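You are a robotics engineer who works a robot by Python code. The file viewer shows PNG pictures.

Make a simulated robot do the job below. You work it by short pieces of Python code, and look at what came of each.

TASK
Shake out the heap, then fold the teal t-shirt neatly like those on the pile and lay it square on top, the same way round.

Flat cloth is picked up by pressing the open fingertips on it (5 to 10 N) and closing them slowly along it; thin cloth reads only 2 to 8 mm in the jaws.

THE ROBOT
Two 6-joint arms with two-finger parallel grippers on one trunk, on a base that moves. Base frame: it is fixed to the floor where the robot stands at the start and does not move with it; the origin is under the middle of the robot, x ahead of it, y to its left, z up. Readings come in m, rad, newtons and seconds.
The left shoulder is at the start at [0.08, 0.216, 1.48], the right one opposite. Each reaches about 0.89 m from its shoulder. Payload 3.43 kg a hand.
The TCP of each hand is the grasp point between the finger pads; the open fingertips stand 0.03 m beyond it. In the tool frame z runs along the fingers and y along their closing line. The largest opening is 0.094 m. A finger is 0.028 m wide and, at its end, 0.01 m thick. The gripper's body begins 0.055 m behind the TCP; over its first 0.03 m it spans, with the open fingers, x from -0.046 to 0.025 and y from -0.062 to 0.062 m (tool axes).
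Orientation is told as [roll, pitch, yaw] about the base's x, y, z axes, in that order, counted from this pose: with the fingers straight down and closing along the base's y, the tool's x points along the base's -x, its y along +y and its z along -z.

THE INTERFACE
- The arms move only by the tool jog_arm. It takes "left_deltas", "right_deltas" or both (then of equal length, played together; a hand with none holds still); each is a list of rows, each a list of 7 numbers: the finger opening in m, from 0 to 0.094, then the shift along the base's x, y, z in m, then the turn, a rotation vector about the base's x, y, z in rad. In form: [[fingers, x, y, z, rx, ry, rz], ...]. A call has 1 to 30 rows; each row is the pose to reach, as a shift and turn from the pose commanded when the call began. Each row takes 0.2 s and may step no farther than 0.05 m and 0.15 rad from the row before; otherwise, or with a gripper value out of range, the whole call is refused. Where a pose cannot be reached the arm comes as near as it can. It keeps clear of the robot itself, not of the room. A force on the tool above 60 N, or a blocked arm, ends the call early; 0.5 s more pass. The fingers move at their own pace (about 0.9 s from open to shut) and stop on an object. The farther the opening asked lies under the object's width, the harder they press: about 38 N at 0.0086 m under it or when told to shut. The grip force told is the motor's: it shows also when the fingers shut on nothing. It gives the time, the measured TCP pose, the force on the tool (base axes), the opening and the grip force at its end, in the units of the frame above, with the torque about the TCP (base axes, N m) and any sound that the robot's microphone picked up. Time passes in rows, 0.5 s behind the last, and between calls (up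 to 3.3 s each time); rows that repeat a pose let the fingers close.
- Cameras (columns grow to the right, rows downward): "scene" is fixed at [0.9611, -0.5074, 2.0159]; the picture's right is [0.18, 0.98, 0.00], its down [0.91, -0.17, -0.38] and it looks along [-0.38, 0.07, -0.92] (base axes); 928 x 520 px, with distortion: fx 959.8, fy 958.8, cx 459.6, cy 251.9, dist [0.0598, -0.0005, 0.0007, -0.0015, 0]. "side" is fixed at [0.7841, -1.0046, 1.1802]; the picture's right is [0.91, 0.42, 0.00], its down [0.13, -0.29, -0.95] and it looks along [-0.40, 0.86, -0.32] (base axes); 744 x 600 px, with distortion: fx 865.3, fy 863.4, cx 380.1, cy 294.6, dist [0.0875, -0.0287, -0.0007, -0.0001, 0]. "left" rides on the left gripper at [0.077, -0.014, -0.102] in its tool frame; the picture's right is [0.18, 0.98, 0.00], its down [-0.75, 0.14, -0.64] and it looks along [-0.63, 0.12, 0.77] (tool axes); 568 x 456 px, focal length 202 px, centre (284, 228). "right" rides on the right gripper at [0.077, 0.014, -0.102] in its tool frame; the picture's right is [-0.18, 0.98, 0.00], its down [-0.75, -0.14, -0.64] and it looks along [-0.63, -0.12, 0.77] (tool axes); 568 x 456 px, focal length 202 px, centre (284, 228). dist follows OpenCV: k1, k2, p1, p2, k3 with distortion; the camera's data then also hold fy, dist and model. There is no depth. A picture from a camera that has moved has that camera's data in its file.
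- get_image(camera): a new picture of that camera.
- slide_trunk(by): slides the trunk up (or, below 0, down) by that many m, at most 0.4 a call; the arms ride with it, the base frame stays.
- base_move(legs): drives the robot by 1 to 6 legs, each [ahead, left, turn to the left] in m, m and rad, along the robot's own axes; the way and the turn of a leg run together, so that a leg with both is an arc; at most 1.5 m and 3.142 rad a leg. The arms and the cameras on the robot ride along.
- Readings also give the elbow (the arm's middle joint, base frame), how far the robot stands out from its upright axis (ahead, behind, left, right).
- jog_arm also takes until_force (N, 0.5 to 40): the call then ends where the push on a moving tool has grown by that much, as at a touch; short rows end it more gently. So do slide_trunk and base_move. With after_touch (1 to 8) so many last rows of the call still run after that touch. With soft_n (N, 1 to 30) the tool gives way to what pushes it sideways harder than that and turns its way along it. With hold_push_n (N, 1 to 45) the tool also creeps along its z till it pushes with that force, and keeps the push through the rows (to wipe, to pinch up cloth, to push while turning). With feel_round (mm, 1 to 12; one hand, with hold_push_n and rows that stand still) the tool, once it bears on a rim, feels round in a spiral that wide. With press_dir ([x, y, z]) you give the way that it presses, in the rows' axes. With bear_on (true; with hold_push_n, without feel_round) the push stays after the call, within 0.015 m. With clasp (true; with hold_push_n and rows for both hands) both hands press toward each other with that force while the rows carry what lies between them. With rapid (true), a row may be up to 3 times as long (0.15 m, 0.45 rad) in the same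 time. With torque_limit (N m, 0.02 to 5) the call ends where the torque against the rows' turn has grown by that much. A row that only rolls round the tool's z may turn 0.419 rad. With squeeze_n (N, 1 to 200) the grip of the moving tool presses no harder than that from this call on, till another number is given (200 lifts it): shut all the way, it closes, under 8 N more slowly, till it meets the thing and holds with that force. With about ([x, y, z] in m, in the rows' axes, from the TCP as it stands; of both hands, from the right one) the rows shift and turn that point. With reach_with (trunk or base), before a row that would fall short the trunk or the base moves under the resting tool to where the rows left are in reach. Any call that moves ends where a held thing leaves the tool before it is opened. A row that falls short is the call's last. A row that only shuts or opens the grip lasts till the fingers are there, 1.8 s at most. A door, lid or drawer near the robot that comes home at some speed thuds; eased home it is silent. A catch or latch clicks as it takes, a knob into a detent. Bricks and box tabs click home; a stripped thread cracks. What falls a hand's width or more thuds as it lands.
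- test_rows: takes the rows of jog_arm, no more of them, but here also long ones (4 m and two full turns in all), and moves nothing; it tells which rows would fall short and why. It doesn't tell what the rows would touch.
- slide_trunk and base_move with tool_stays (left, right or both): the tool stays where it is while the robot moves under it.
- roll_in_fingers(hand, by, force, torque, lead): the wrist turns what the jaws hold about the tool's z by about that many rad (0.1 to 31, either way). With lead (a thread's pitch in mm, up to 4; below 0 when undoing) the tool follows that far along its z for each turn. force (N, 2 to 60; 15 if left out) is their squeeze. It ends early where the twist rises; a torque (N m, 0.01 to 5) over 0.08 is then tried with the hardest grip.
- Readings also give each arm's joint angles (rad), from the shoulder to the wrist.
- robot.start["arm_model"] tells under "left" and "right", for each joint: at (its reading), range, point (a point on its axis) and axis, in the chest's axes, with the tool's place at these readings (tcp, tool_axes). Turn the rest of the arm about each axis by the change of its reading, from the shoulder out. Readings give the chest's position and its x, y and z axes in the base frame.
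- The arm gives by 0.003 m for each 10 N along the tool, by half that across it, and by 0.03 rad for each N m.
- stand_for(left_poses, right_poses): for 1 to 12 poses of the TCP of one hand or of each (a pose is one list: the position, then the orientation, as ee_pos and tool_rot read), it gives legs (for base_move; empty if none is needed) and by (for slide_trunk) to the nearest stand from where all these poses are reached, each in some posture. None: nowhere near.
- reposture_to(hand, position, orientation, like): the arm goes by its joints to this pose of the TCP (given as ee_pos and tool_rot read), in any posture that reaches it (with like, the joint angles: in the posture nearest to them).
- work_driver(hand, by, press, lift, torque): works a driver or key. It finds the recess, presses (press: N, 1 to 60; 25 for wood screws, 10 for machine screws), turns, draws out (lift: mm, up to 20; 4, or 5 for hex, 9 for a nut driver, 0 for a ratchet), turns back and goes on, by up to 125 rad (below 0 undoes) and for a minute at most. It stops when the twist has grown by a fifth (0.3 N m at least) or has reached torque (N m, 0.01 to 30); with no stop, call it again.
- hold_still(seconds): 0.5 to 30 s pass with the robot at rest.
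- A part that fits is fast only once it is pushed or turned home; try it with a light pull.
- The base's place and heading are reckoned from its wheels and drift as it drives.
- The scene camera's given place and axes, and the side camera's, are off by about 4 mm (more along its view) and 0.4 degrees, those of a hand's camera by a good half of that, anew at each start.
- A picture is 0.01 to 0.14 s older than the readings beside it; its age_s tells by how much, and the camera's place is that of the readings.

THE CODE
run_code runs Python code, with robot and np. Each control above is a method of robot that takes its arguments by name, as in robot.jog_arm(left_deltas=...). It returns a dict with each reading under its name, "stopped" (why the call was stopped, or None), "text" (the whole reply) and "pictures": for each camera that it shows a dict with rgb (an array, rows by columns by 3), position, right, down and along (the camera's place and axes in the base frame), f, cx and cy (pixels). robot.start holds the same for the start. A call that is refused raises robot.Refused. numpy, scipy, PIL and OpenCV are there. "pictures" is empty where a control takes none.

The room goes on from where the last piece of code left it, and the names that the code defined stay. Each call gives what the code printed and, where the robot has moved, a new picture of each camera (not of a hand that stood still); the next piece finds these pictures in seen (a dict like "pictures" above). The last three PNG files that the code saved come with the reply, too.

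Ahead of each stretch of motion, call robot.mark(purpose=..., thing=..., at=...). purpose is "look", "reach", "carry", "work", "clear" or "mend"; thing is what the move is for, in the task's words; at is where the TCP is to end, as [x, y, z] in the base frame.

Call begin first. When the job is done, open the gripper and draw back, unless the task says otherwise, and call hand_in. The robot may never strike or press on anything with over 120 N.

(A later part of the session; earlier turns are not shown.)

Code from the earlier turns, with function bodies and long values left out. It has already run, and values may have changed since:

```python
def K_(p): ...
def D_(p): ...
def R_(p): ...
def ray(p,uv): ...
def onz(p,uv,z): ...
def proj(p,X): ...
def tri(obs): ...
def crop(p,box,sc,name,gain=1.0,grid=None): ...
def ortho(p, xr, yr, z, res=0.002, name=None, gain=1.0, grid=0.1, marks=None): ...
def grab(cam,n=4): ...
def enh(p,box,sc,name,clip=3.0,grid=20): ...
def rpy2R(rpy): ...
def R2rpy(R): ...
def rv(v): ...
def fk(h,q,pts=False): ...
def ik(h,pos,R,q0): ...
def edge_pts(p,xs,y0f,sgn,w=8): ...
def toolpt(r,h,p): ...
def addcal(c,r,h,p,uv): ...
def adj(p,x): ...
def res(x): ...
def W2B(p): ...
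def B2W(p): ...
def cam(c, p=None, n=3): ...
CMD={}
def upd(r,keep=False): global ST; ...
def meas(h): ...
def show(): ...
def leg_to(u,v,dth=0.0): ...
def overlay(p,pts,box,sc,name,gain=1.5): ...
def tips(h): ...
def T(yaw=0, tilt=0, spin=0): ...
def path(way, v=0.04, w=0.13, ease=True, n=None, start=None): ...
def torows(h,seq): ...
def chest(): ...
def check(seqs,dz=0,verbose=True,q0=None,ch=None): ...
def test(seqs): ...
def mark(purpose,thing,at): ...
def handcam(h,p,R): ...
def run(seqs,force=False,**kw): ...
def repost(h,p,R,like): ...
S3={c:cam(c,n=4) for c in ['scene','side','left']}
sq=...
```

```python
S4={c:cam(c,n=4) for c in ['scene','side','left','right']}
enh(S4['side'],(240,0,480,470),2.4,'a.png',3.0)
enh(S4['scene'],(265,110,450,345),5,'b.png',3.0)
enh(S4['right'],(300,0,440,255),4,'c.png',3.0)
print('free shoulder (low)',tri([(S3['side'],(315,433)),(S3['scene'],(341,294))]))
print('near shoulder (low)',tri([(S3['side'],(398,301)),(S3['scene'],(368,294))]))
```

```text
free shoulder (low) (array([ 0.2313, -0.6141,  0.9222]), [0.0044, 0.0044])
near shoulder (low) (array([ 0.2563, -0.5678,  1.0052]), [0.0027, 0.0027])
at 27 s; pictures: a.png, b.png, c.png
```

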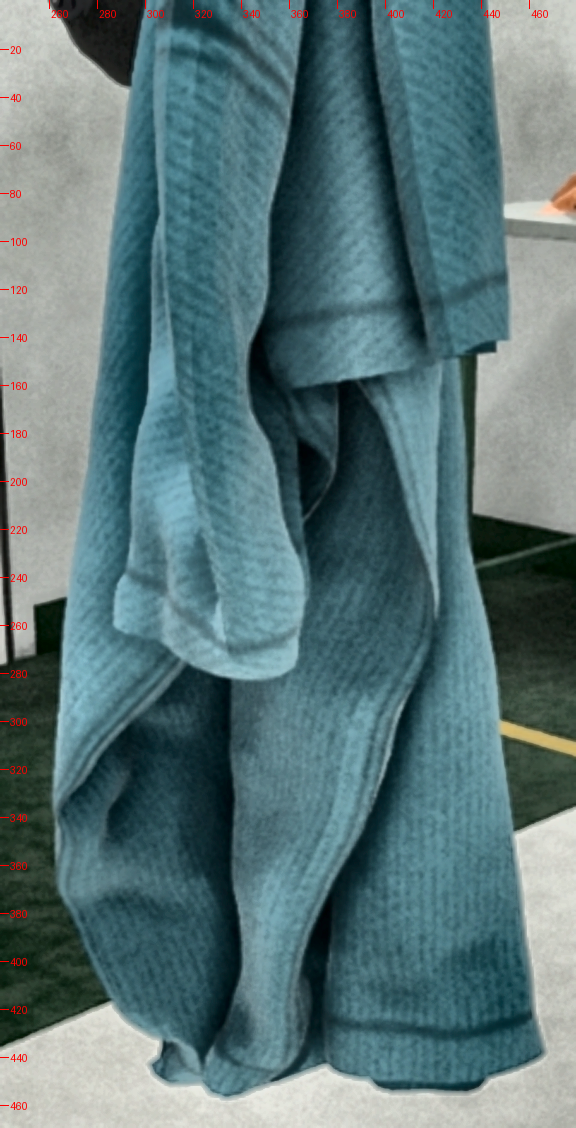

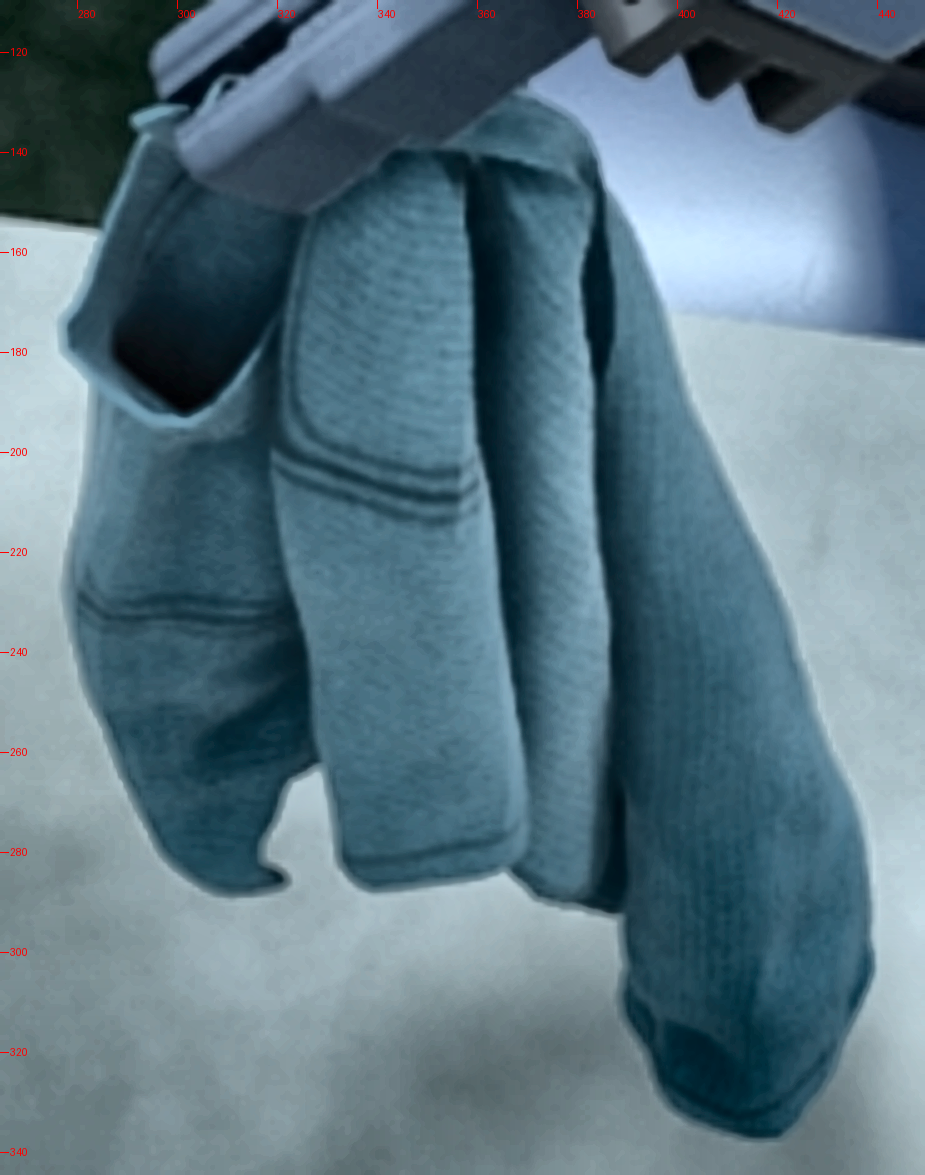

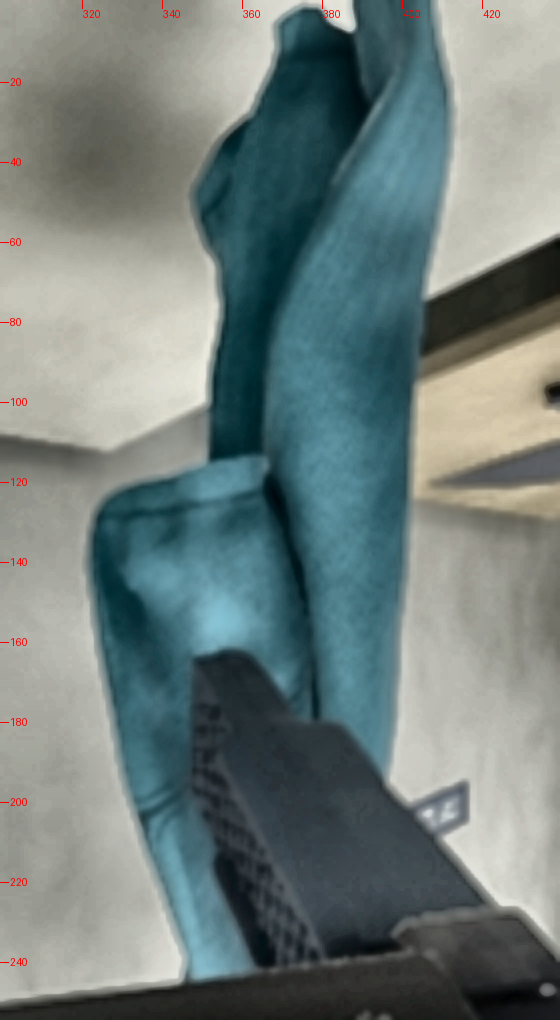

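```python
print('A',tri([(S4['side'],(313,8)),(S4['scene'],(280,230)),(S4['right'],(334,203))]))
print('A',tri([(S4['scene'],(280,230)),(S4['right'],(334,203))]))
print('A inner',tri([(S4['side'],(359,45)),(S4['scene'],(320,232))]))
print('cuff A low',tri([(S4['side'],(335,275)),(S4['scene'],(305,288)),(S4['right'],(325,125))]))
print('B',tri([(S4['side'],(418,150)),(S4['scene'],(334,286))]))
enh(S4['side'],(280,0,400,90),8,'a.png',3.0,10)
enh(S4['right'],(310,170,380,250),10,'b.png',3.0,10)
```

```text
A (array([ 0.264 , -0.6379,  1.1752]), [0.0036, 0.0039, 0.0019])
A (array([ 0.2669, -0.6347,  1.1759]), [0.0016, 0.0016])
A inner (array([ 0.254 , -0.6005,  1.1578]), [0.0007, 0.0007])
cuff A low (array([ 0.2701, -0.6322,  1.0376]), [0.0041, 0.0036, 0.0013])
B (array([ 0.2872, -0.5874,  1.1039]), [0.0019, 0.0019])
at 27 s; pictures: a.png, b.png
```

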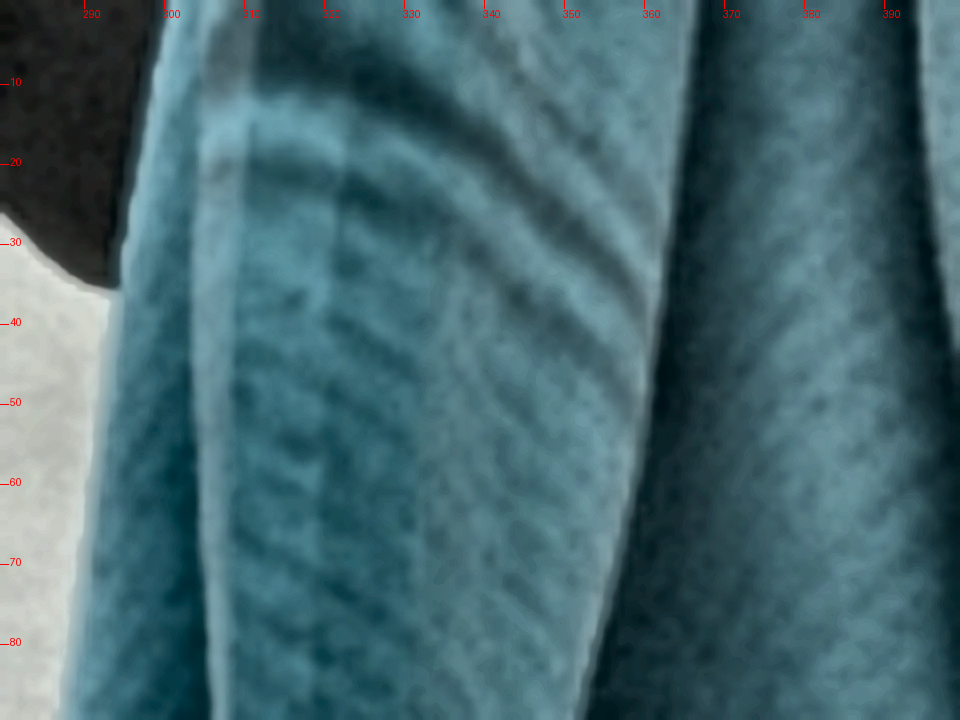

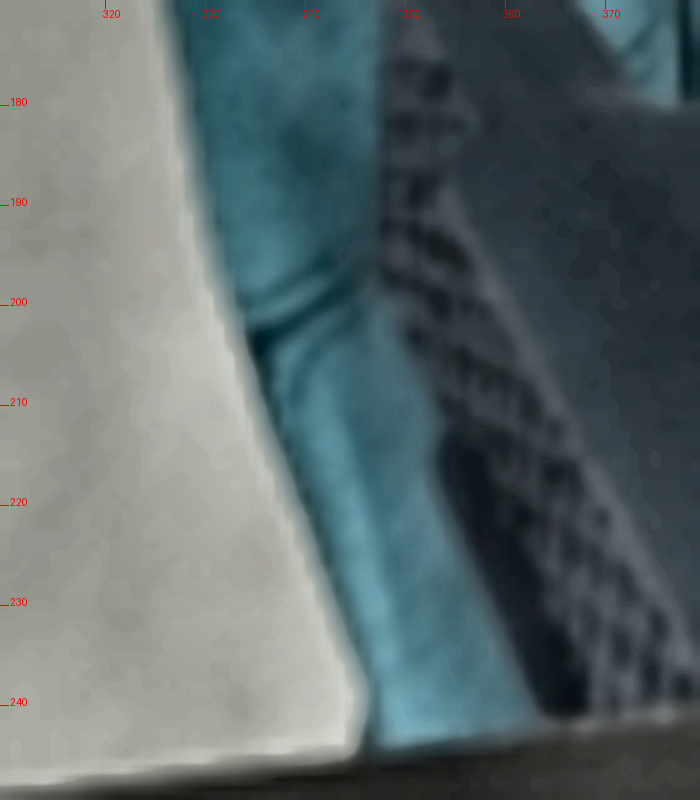

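```python
RA=T(88,78); dA=RA[:,2]; tipA=np.array([0.260,-0.612,1.176]); gA=tipA-0.03*dA
sq=path({'right':[(gA-0.055*dA,RA,0.05)]})
check(sq); test(sq)
mark('reach','shoulder of the teal t-shirt',gA)
r=run(sq)
S5={c:cam(c,n=3) for c in ['scene','side','right']}
enh(S5['right'],(180,60,400,260),5,'a.png',3.0)
print(proj(S5['right'],[(0.264,-0.638,1.175),tipA]))
```

```text
right n 8 max err 0.0000 at 5 qmin [ 0.29 -0.03  0.    1.48  1.17 -1.86 -1.32] qmax [ 0.79  0.38  0.    2.05  1.43 -1.82 -1.17] max dq 0.11 elbow zmin 1.14 last [ 0.29  0.38  0.    1.48  1.43 -1.86 -1.32]
every row is in reach
t 29.0 stopped None base [-0.2964 -0.5495] 0.0146 chest z 1.5016
  left [ 0.2303 -0.5703  1.3395] z [ 0.38 -0.72 -0.58] y [ 0.88  0.47 -0.  ] err [ 0.0003 -0.0003 -0.0005] 0.006 open 0.0046 grip 37.9 F [ 2.2  3.4 -1.8] q [-0.25, 0.475, 0.0, 2.173, 0.682, -1.824, -0.37]
  right [ 0.257  -0.6948  1.1934] z [ 0.04  0.98 -0.21] y [-1.    0.04  0.  ] err [-0.0001  0.0003 -0.0003] 0.003 open 0.0502 grip 0.0 F [-3.2 -2.6  1.4] q [0.288, 0.379, 0.0, 1.491, 1.435, -1.861, -1.316]
  >> ["right joints allow a turn about the tool's z of: [4.189, -1.571]"]
[[277.9088 170.8553]
 [284.9143 165.0015]]
at 29 s; pictures: scene, right, side, a.png
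```

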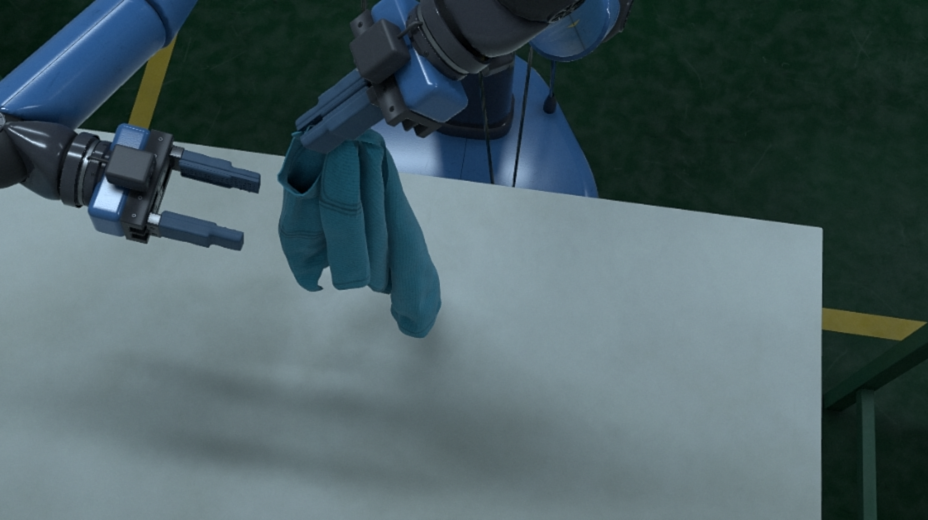

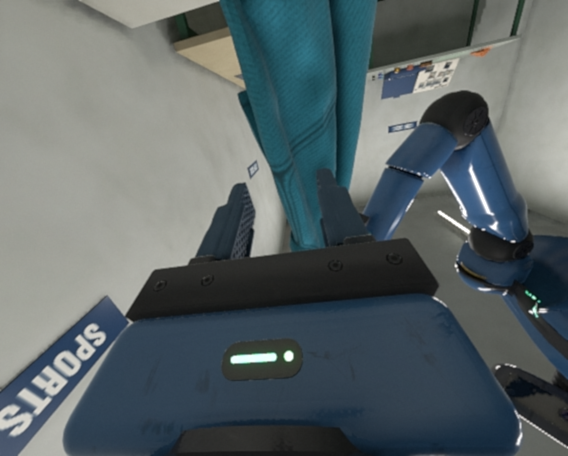

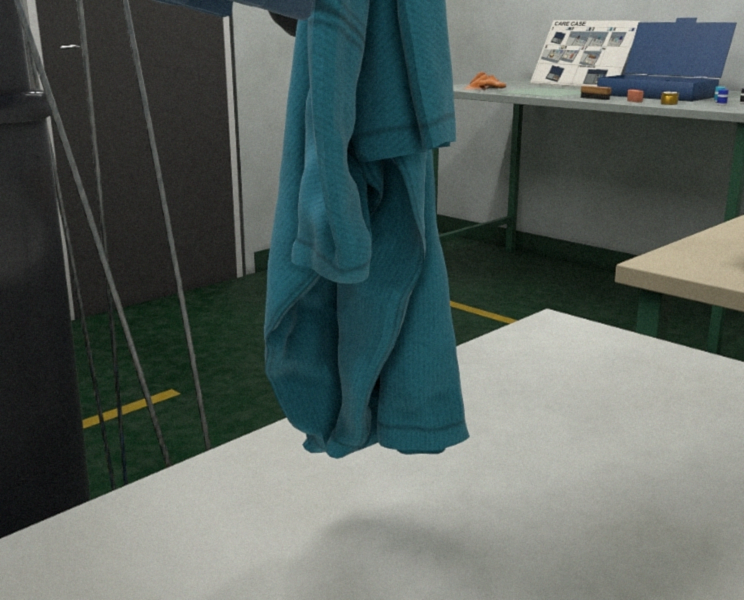

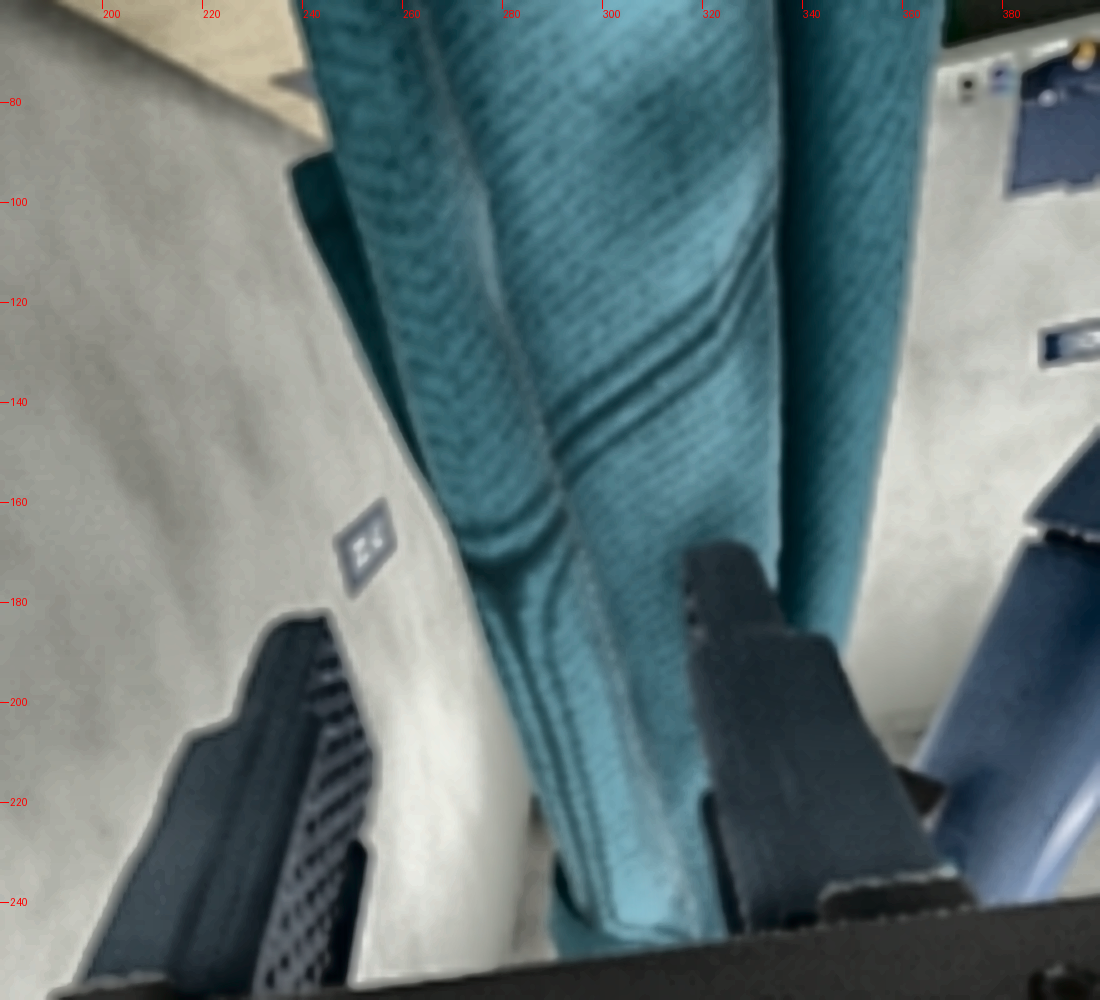

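```python
tipA=np.array([0.263,-0.612,1.177]); gA=tipA-0.03*dA
sq=path({'right':[(gA,RA,0.046)]},v=0.02)
sq['right']+=[(gA,RA,0.0)]
r=run(sq)
S5={c:cam(c,n=2) for c in ['scene','right']}
enh(S5['right'],(180,60,400,260),4,'a.png',3.0)
enh(S5['scene'],(230,110,450,345),4,'b.png',3.0)
```

```text
t 31.5 stopped None base [-0.2964 -0.5495] 0.0146 chest z 1.5016
  left [ 0.2301 -0.5704  1.3396] z [ 0.38 -0.72 -0.58] y [ 0.88  0.47 -0.  ] err [ 0.0001 -0.0004 -0.0004] 0.006 open 0.0046 grip 38.0 F [ 2.2  3.8 -1.6] q [-0.25, 0.475, 0.0, 2.173, 0.682, -1.824, -0.37]
  right [ 0.2621 -0.6419  1.1831] z [ 0.03  0.98 -0.21] y [-1.    0.03  0.  ] err [ 0.0001 -0.0006 -0.0001] 0.004 open 0.0057 grip 38.9 F [-3.7 -2.2  0.6] q [0.176, 0.356, 0.0, 1.491, 1.403, -1.752, -1.319]
  >> ["right joints allow a turn about the tool's z of: [4.189, -1.571]"]
at 32 s; pictures: scene, right, side, a.png, b.png
```

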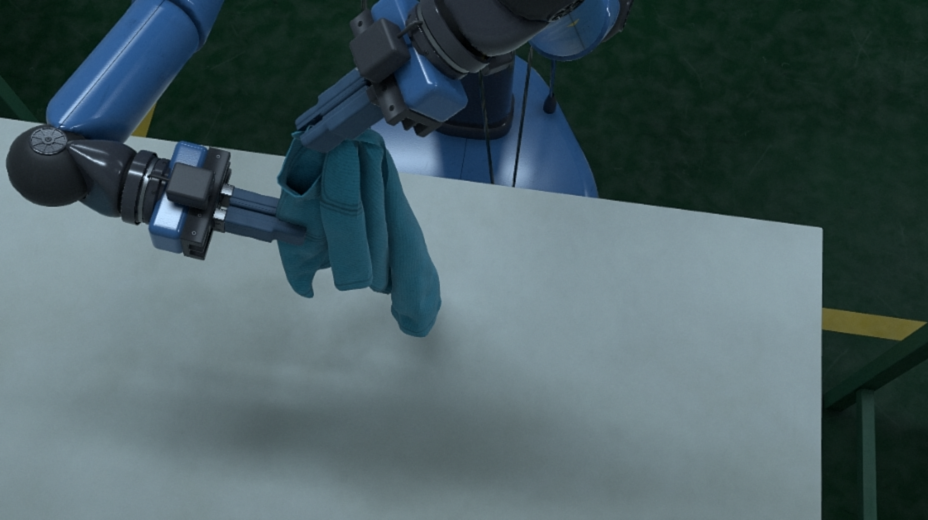

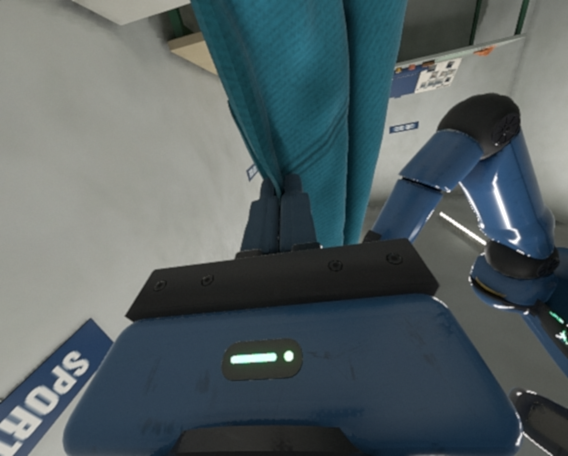

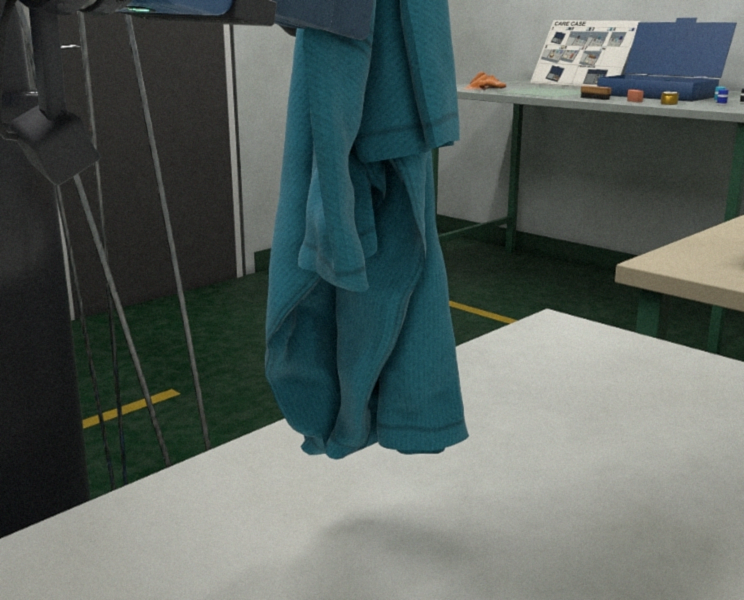

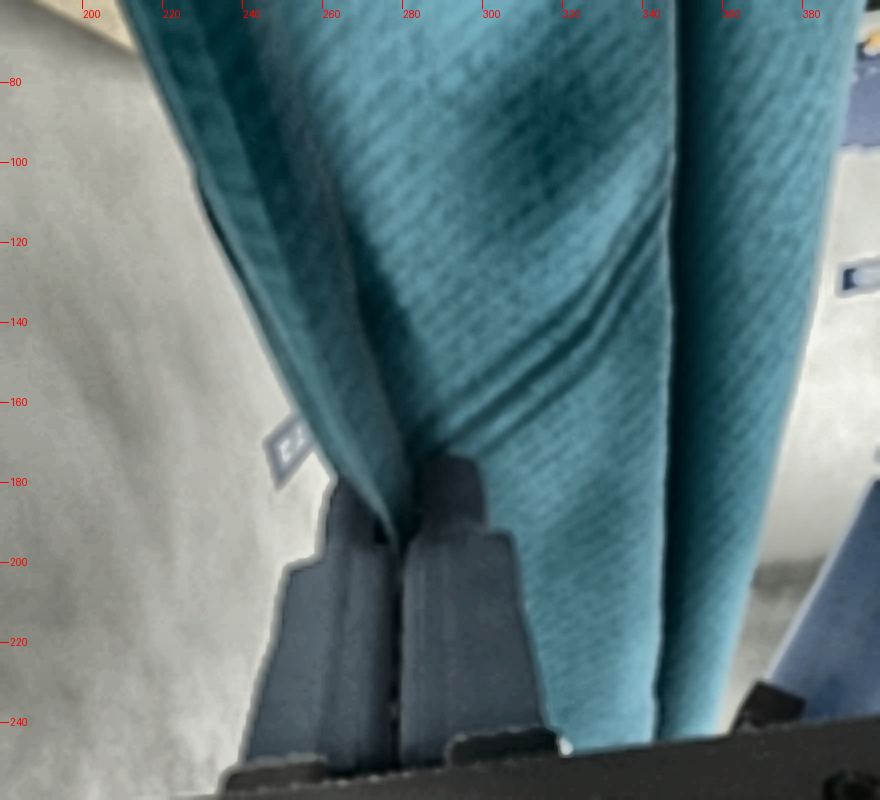

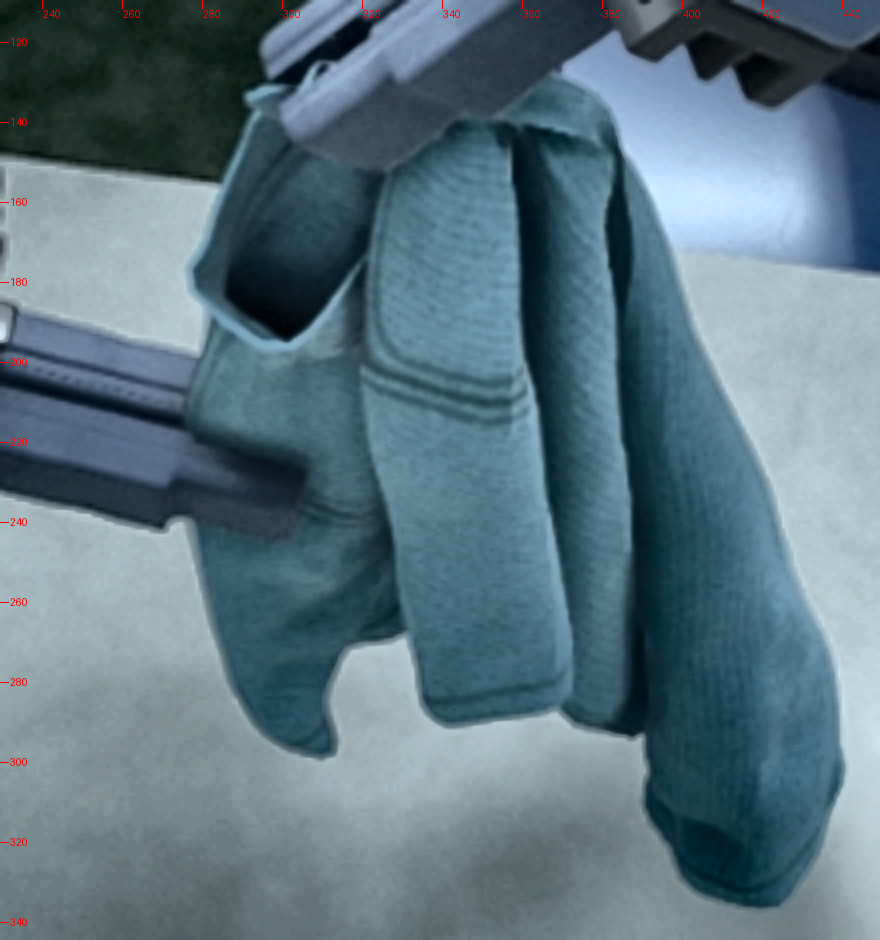

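```python
def RY(t): return rv([0,-np.radians(t),0])
def tp(tip,R,o): return (np.array(tip,float)-0.03*R[:,2],R,o)
R1=RY(30)@T(90,35); R2=RY(52)@T(90,-5)
sq=path({'right':[tp((0.275,-0.685,1.28),R1,0),tp((0.275,-0.66,1.375),R2,0)],
         'left':[tp((0.245,-0.565,1.30),T(-68,62),0),tp((0.255,-0.575,1.275),T(-75,70),0)]})
check(sq); test(sq)
print([round(float(np.linalg.norm(a[0]+.03*a[1][:,2]-b[0]-.03*b[1][:,2])),3) for a,b in zip(sq['left'],sq['right'])])
mark('work','teal t-shirt: pass it to the right hand',sq['right'][-1][0])
r=run(sq)
pl,Rl,_=CMD['left']
sq={'left':[(pl,Rl,0.05)]+path({'left':[(pl-0.05*Rl[:,2]+[0,0,-0.01],Rl,0.05),((0.235,-0.47,1.12),T(-85,75),0.05)]})['left']}
check(sq)
mark('reach','other shoulder of the teal t-shirt',sq['left'][-1][0])
r=run(sq)
```

```text
right n 15 max err 0.0163 at 11 qmin [-0.38  0.36  0.    1.55 -0.43 -2.01 -1.52] qmax [ 0.22  0.55  0.    2.37  1.36 -1.77 -1.28] max dq 0.22 elbow zmin 1.18 last [-0.38  0.55  0.    2.36 -0.43 -2.01 -1.52]
left n 15 max err 0.0000 at 14 qmin [-0.23  0.34  0.    1.96  0.7  -1.81 -0.79] qmax [-0.08  0.46  0.    2.18  1.09 -1.57 -0.39] max dq 0.04 elbow zmin 1.17 last [-0.08  0.34  0.    1.96  1.09 -1.57 -0.79]
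right hand would fall short: row 9, 10, 11, 12, 13, 14, 15 (row 9: joint 5 at its end (1 is at the shoulder); short by 0.017 m and 0.122 rad; no clear posture reaches the last pose from here; it does with the base -0.071 m ahead and 0.071 to the left; it does with the tool turned by [-0.105, -0.244, 0.017] rad about the base axes; with reach_with the robot looks for a place from which the rows are in reach)
[0.142, 0.133, 0.128, 0.126, 0.125, 0.125, 0.126, 0.125, 0.125, 0.125, 0.126, 0.127, 0.129, 0.131, 0.133]
Traceback (most recent call last):
  File "code27", line 10, in <module>
    r=run(sq)
  File "code15", line 10, in run
    assert e<0.002 and q[3]>0.3,('reach',h,i,e,q)
           ^^^^^^^^^^^^^^^^^^^^
AssertionError: ('reach', 'right', 7, 0.003484811066223252, array([ 0.1442,  0.4711,  0.    ,  2.1278,  0.7367, -2.0071, -1.338 ]))
at 36 s; pictures: scene, side
```

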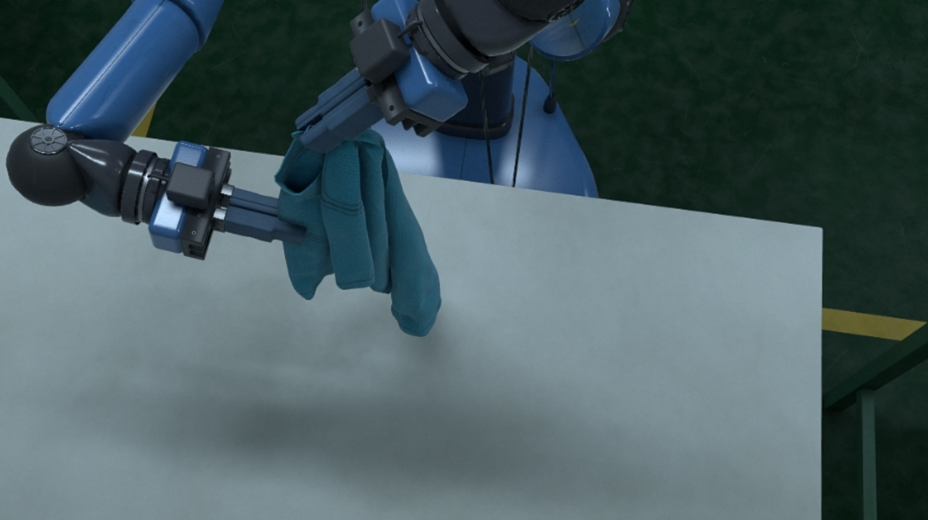

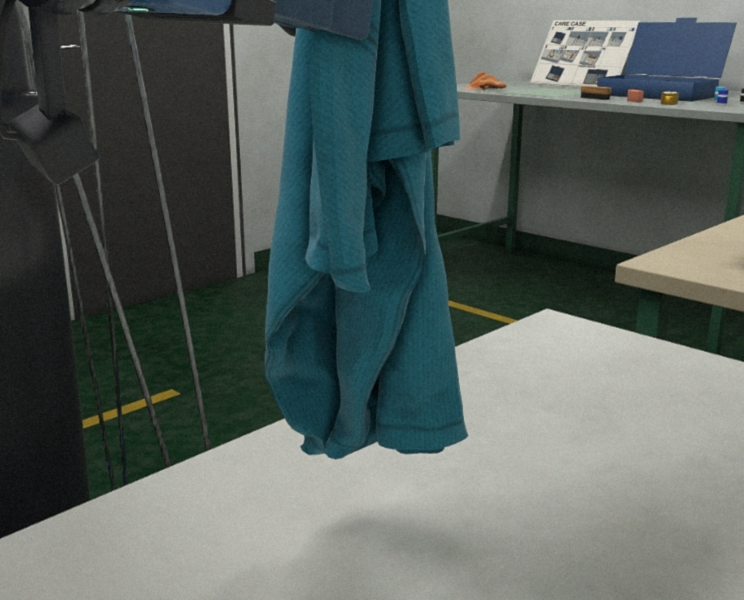

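```python
R1=RY(42)@T(90,42); R2=RY(62)@T(90,8)
sq=path({'right':[tp((0.29,-0.68,1.27),R1,0),tp((0.305,-0.66,1.36),R2,0)],
         'left':[tp((0.26,-0.565,1.30),T(-68,62),0),tp((0.28,-0.57,1.265),T(-75,70),0)]})
check(sq); test(sq)
print([round(float(np.linalg.norm(a[0]+.03*a[1][:,2]-b[0]-.03*b[1][:,2])),3) for a,b in zip(sq['left'],sq['right'])])
mark('work','teal t-shirt: pass it to the right hand',sq['right'][-1][0])
r=run(sq)
pl,Rl,_=CMD['left']
sq={'left':[(pl,Rl,0.05)]+path({'left':[(pl-0.05*Rl[:,2]+[0,0,-0.01],Rl,0.05),((0.265,-0.47,1.11),T(-85,75),0.05)]},start={'left':(pl,Rl,0.05)})['left']}
check(sq)
mark('reach','other shoulder of the teal t-shirt',sq['left'][-1][0])
r=run(sq)
```

```text
right n 15 max err 0.0000 at 12 qmin [-0.21  0.36  0.    1.54 -0.05 -1.79 -1.54] qmax [ 0.24  0.41  0.    2.38  1.37 -1.7  -1.33] max dq 0.18 elbow zmin 1.17 last [-0.21  0.41  0.    2.38 -0.05 -1.7  -1.48]
left n 15 max err 0.0000 at 12 qmin [-0.24  0.38  0.    1.85  0.7  -1.81 -0.85] qmax [-0.07  0.47  0.    2.17  1.1  -1.55 -0.39] max dq 0.05 elbow zmin 1.18 last [-0.07  0.38  0.    1.85  1.1  -1.55 -0.85]
every row is in reach
[0.145, 0.14, 0.136, 0.134, 0.131, 0.129, 0.127, 0.124, 0.121, 0.119, 0.118, 0.12, 0.124, 0.129, 0.133]
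t 43.9 stopped None base [-0.2964 -0.5495] 0.0146 chest z 1.5016
  left [ 0.2734 -0.544   1.2764] z [ 0.25 -0.91 -0.34] y [ 0.96  0.27 -0.  ] err [ 0.0007 -0.0012  0.0011] 0.009 open 0.0046 grip 38.1 F [2.2 1.1 4.9] q [-0.07, 0.38, 0.0, 1.855, 1.1, -1.541, -0.838]
  right [ 0.2782 -0.6632  1.374 ] z [ 0.87  0.14 -0.47] y [-0.47 -0.   -0.88] err [-0.0005  0.001   0.0001] 0.002 open 0.0057 grip 38.1 F [-1.8  0.7 -3.4] q [-0.213, 0.41, 0.0, 2.382, -0.059, -1.707, -1.477]
  >> ["left joints allow a turn about the tool's z of: [2.094, -3.84]", "right joints allow a turn about the tool's z of: [4.363, -1.396]"]
left n 9 max err 0.0000 at 0 qmin [-0.07  0.31  0.    1.34  1.1  -1.66 -1.49] qmax [ 0.11  0.38  0.    1.9   1.31 -1.55 -0.84] max dq 0.15 elbow zmin 1.17 last [ 0.11  0.32  0.    1.34  1.31 -1.63 -1.49]
t 47.5 stopped None base [-0.2964 -0.5495] 0.0146 chest z 1.5016
  left [ 0.2651 -0.4696  1.1092] z [ 0.08 -0.96 -0.26] y [ 1.    0.09 -0.01] err [ 0.0001  0.0004 -0.0008] 0.006 open 0.0505 grip 0.1 F [2.  5.  1.3] q [0.115, 0.328, 0.0, 1.335, 1.311, -1.634, -1.487]
  right [ 0.2786 -0.6639  1.3745] z [ 0.88  0.14 -0.46] y [-0.47  0.   -0.88] err [-0.0002  0.0003  0.0006] 0.003 open 0.0053 grip 38.0 F [-0.  -1.2 -1. ] q [-0.209, 0.408, 0.0, 2.382, -0.054, -1.703, -1.475]
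  >> ["left joints allow a turn about the tool's z of: [1.396, -4.363]"]
at 48 s; pictures: scene, right, left, side
```

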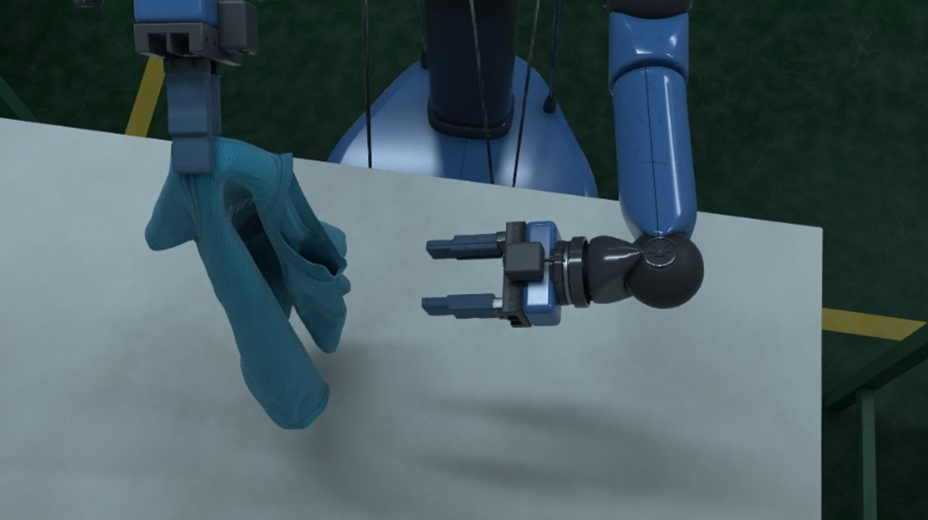

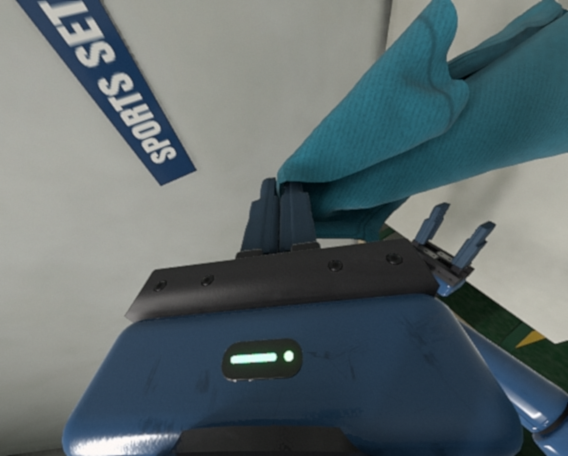

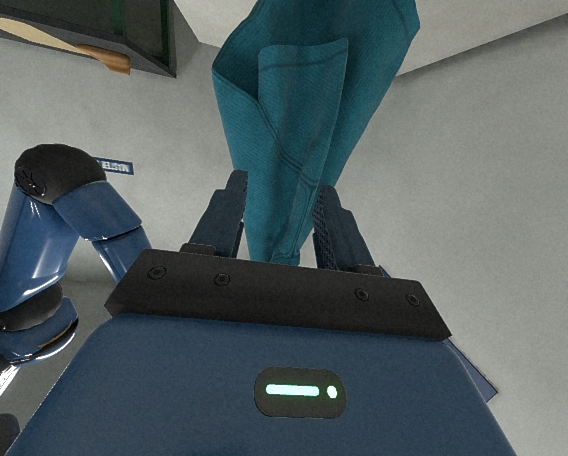

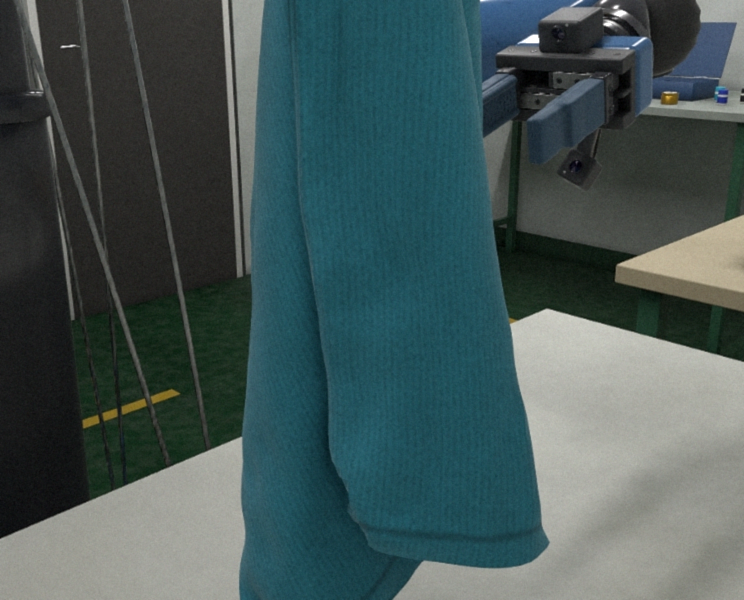

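```python
S6={c:cam(c,n=3) for c in ['scene','left','side']}
enh(S6['left'],(190,20,400,275),4,'a.png',3.0)
enh(S6['scene'],(170,120,380,380),4,'b.png',3.0)
```

```text
at 53 s; pictures: a.png, b.png
```

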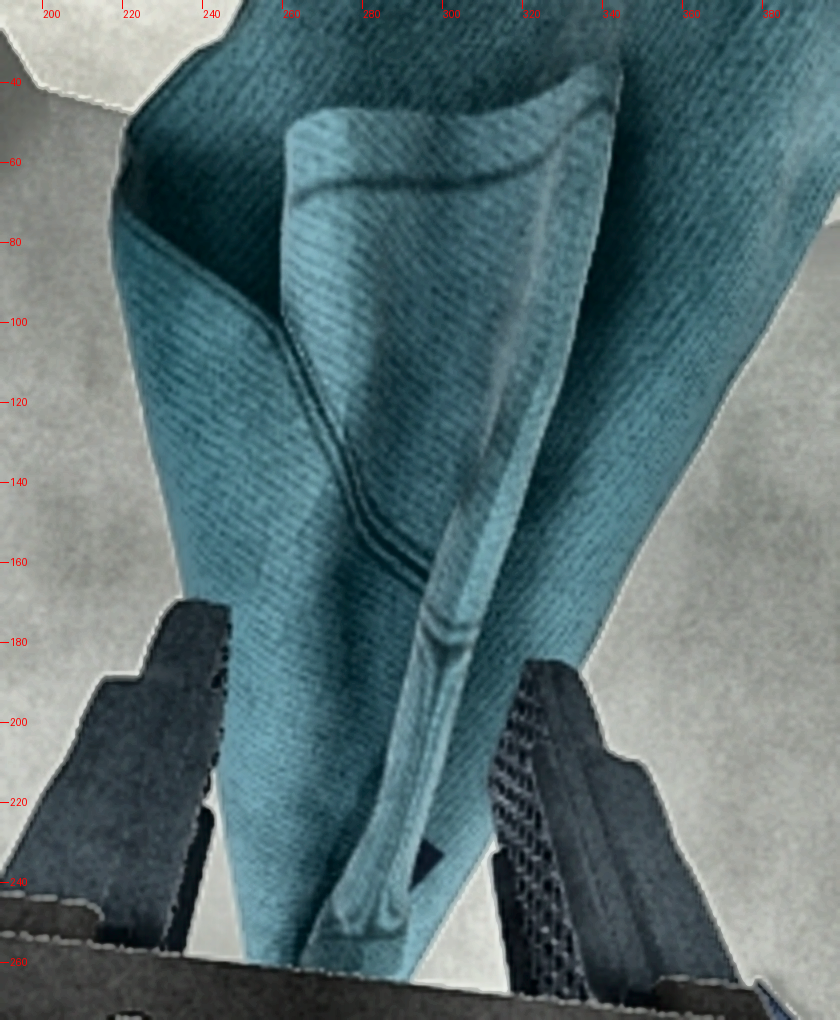

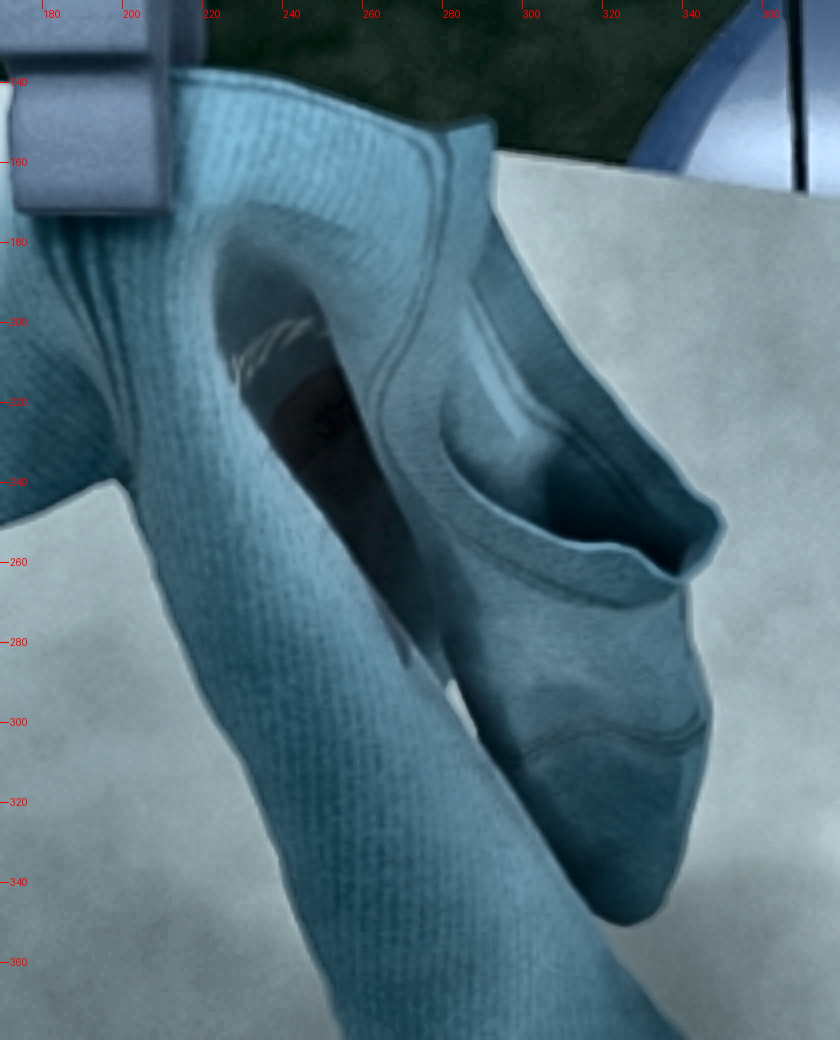

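```python
print('B',tri([(S6['left'],(300,182)),(S6['scene'],(346,299))]))
print('neck B',tri([(S6['left'],(281,254)),(S6['scene'],(341,266))]))
Bp=tri([(S6['left'],(300,182)),(S6['scene'],(346,299))])[0]
for dz in (0,-0.01,-0.02,-0.03): print(dz,onz(S6['scene'],[(333,305),(316,302)],Bp[2]+dz))
show()
```

```text
B (array([ 0.2982, -0.5721,  1.104 ]), [0.0024, 0.0024])
neck B (array([ 0.2948, -0.5663,  1.1945]), [0.0049, 0.0049])
0 [[ 0.3089 -0.5831  1.104 ]
 [ 0.3082 -0.6005  1.104 ]]
-0.01 [[ 0.3057 -0.585   1.094 ]
 [ 0.305  -0.6026  1.094 ]]
-0.02 [[ 0.3024 -0.5869  1.084 ]
 [ 0.3018 -0.6047  1.084 ]]
-0.03 [[ 0.2992 -0.5888  1.074 ]
 [ 0.2986 -0.6068  1.074 ]]
t 47.5 stopped None base [-0.2964 -0.5495] 0.0146 chest z 1.5016
  left [ 0.2651 -0.4696  1.1092] z [ 0.08 -0.96 -0.26] y [ 1.    0.09 -0.01] err [ 0.0001  0.0004 -0.0008] 0.006 open 0.0505 grip 0.1 F [2.  5.  1.3] q [0.115, 0.328, 0.0, 1.335, 1.311, -1.634, -1.487]
  right [ 0.2786 -0.6639  1.3745] z [ 0.88  0.14 -0.46] y [-0.47  0.   -0.88] err [-0.0002  0.0003  0.0006] 0.003 open 0.0053 grip 38.0 F [-0.  -1.2 -1. ] q [-0.209, 0.408, 0.0, 2.382, -0.054, -1.703, -1.475]
  >> ["left joints allow a turn about the tool's z of: [1.396, -4.363]"]
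at 53 s; pictures: none, as the robot has not moved
```

```python
RB=T(-88,78); dB=RB[:,2]; tipB=np.array([0.299,-0.598,1.106]); gB=tipB-0.03*dB
sq=path({'left':[(gB-0.045*dB,RB,0.046),(gB,RB,0.046)]},v=0.025)
sq['left']+=[(gB,RB,0.0)]
check(sq)
mark('reach','other shoulder of the teal t-shirt',gB)
r=run(sq)
S6={c:cam(c,n=2) for c in ['scene','left']}
enh(S6['left'],(190,20,400,275),3,'a.png',3.0)
enh(S6['scene'],(230,200,440,380),4,'b.png',3.0)
```

```text
left n 7 max err 0.0000 at 1 qmin [-0.08  0.36  0.    1.1   1.32 -1.62 -1.55] qmax [ 0.09  0.46  0.    1.3   1.36 -1.46 -1.49] max dq 0.07 elbow zmin 1.18 last [-0.08  0.46  0.    1.1   1.36 -1.46 -1.55]
t 55.6 stopped None base [-0.2964 -0.5495] 0.0146 chest z 1.5016
  left [ 0.2984 -0.5695  1.1113] z [ 0.03 -0.98 -0.22] y [ 1.    0.04 -0.  ] err [ 0.0004 -0.0008 -0.0009] 0.009 open 0.0046 grip 37.9 F [3.  1.7 0.3] q [-0.084, 0.459, 0.0, 1.108, 1.354, -1.464, -1.545]
  right [ 0.2792 -0.664   1.3741] z [ 0.88  0.14 -0.46] y [-0.47  0.   -0.88] err [0.0004 0.0002 0.0002] 0.003 open 0.0053 grip 38.1 F [-0.8 -2.7  0.9] q [-0.209, 0.408, 0.0, 2.382, -0.054, -1.702, -1.475]
  >> ["left joints allow a turn about the tool's z of: [1.396, -4.538]"]
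at 57 s; pictures: scene, left, side, a.png, b.png
```

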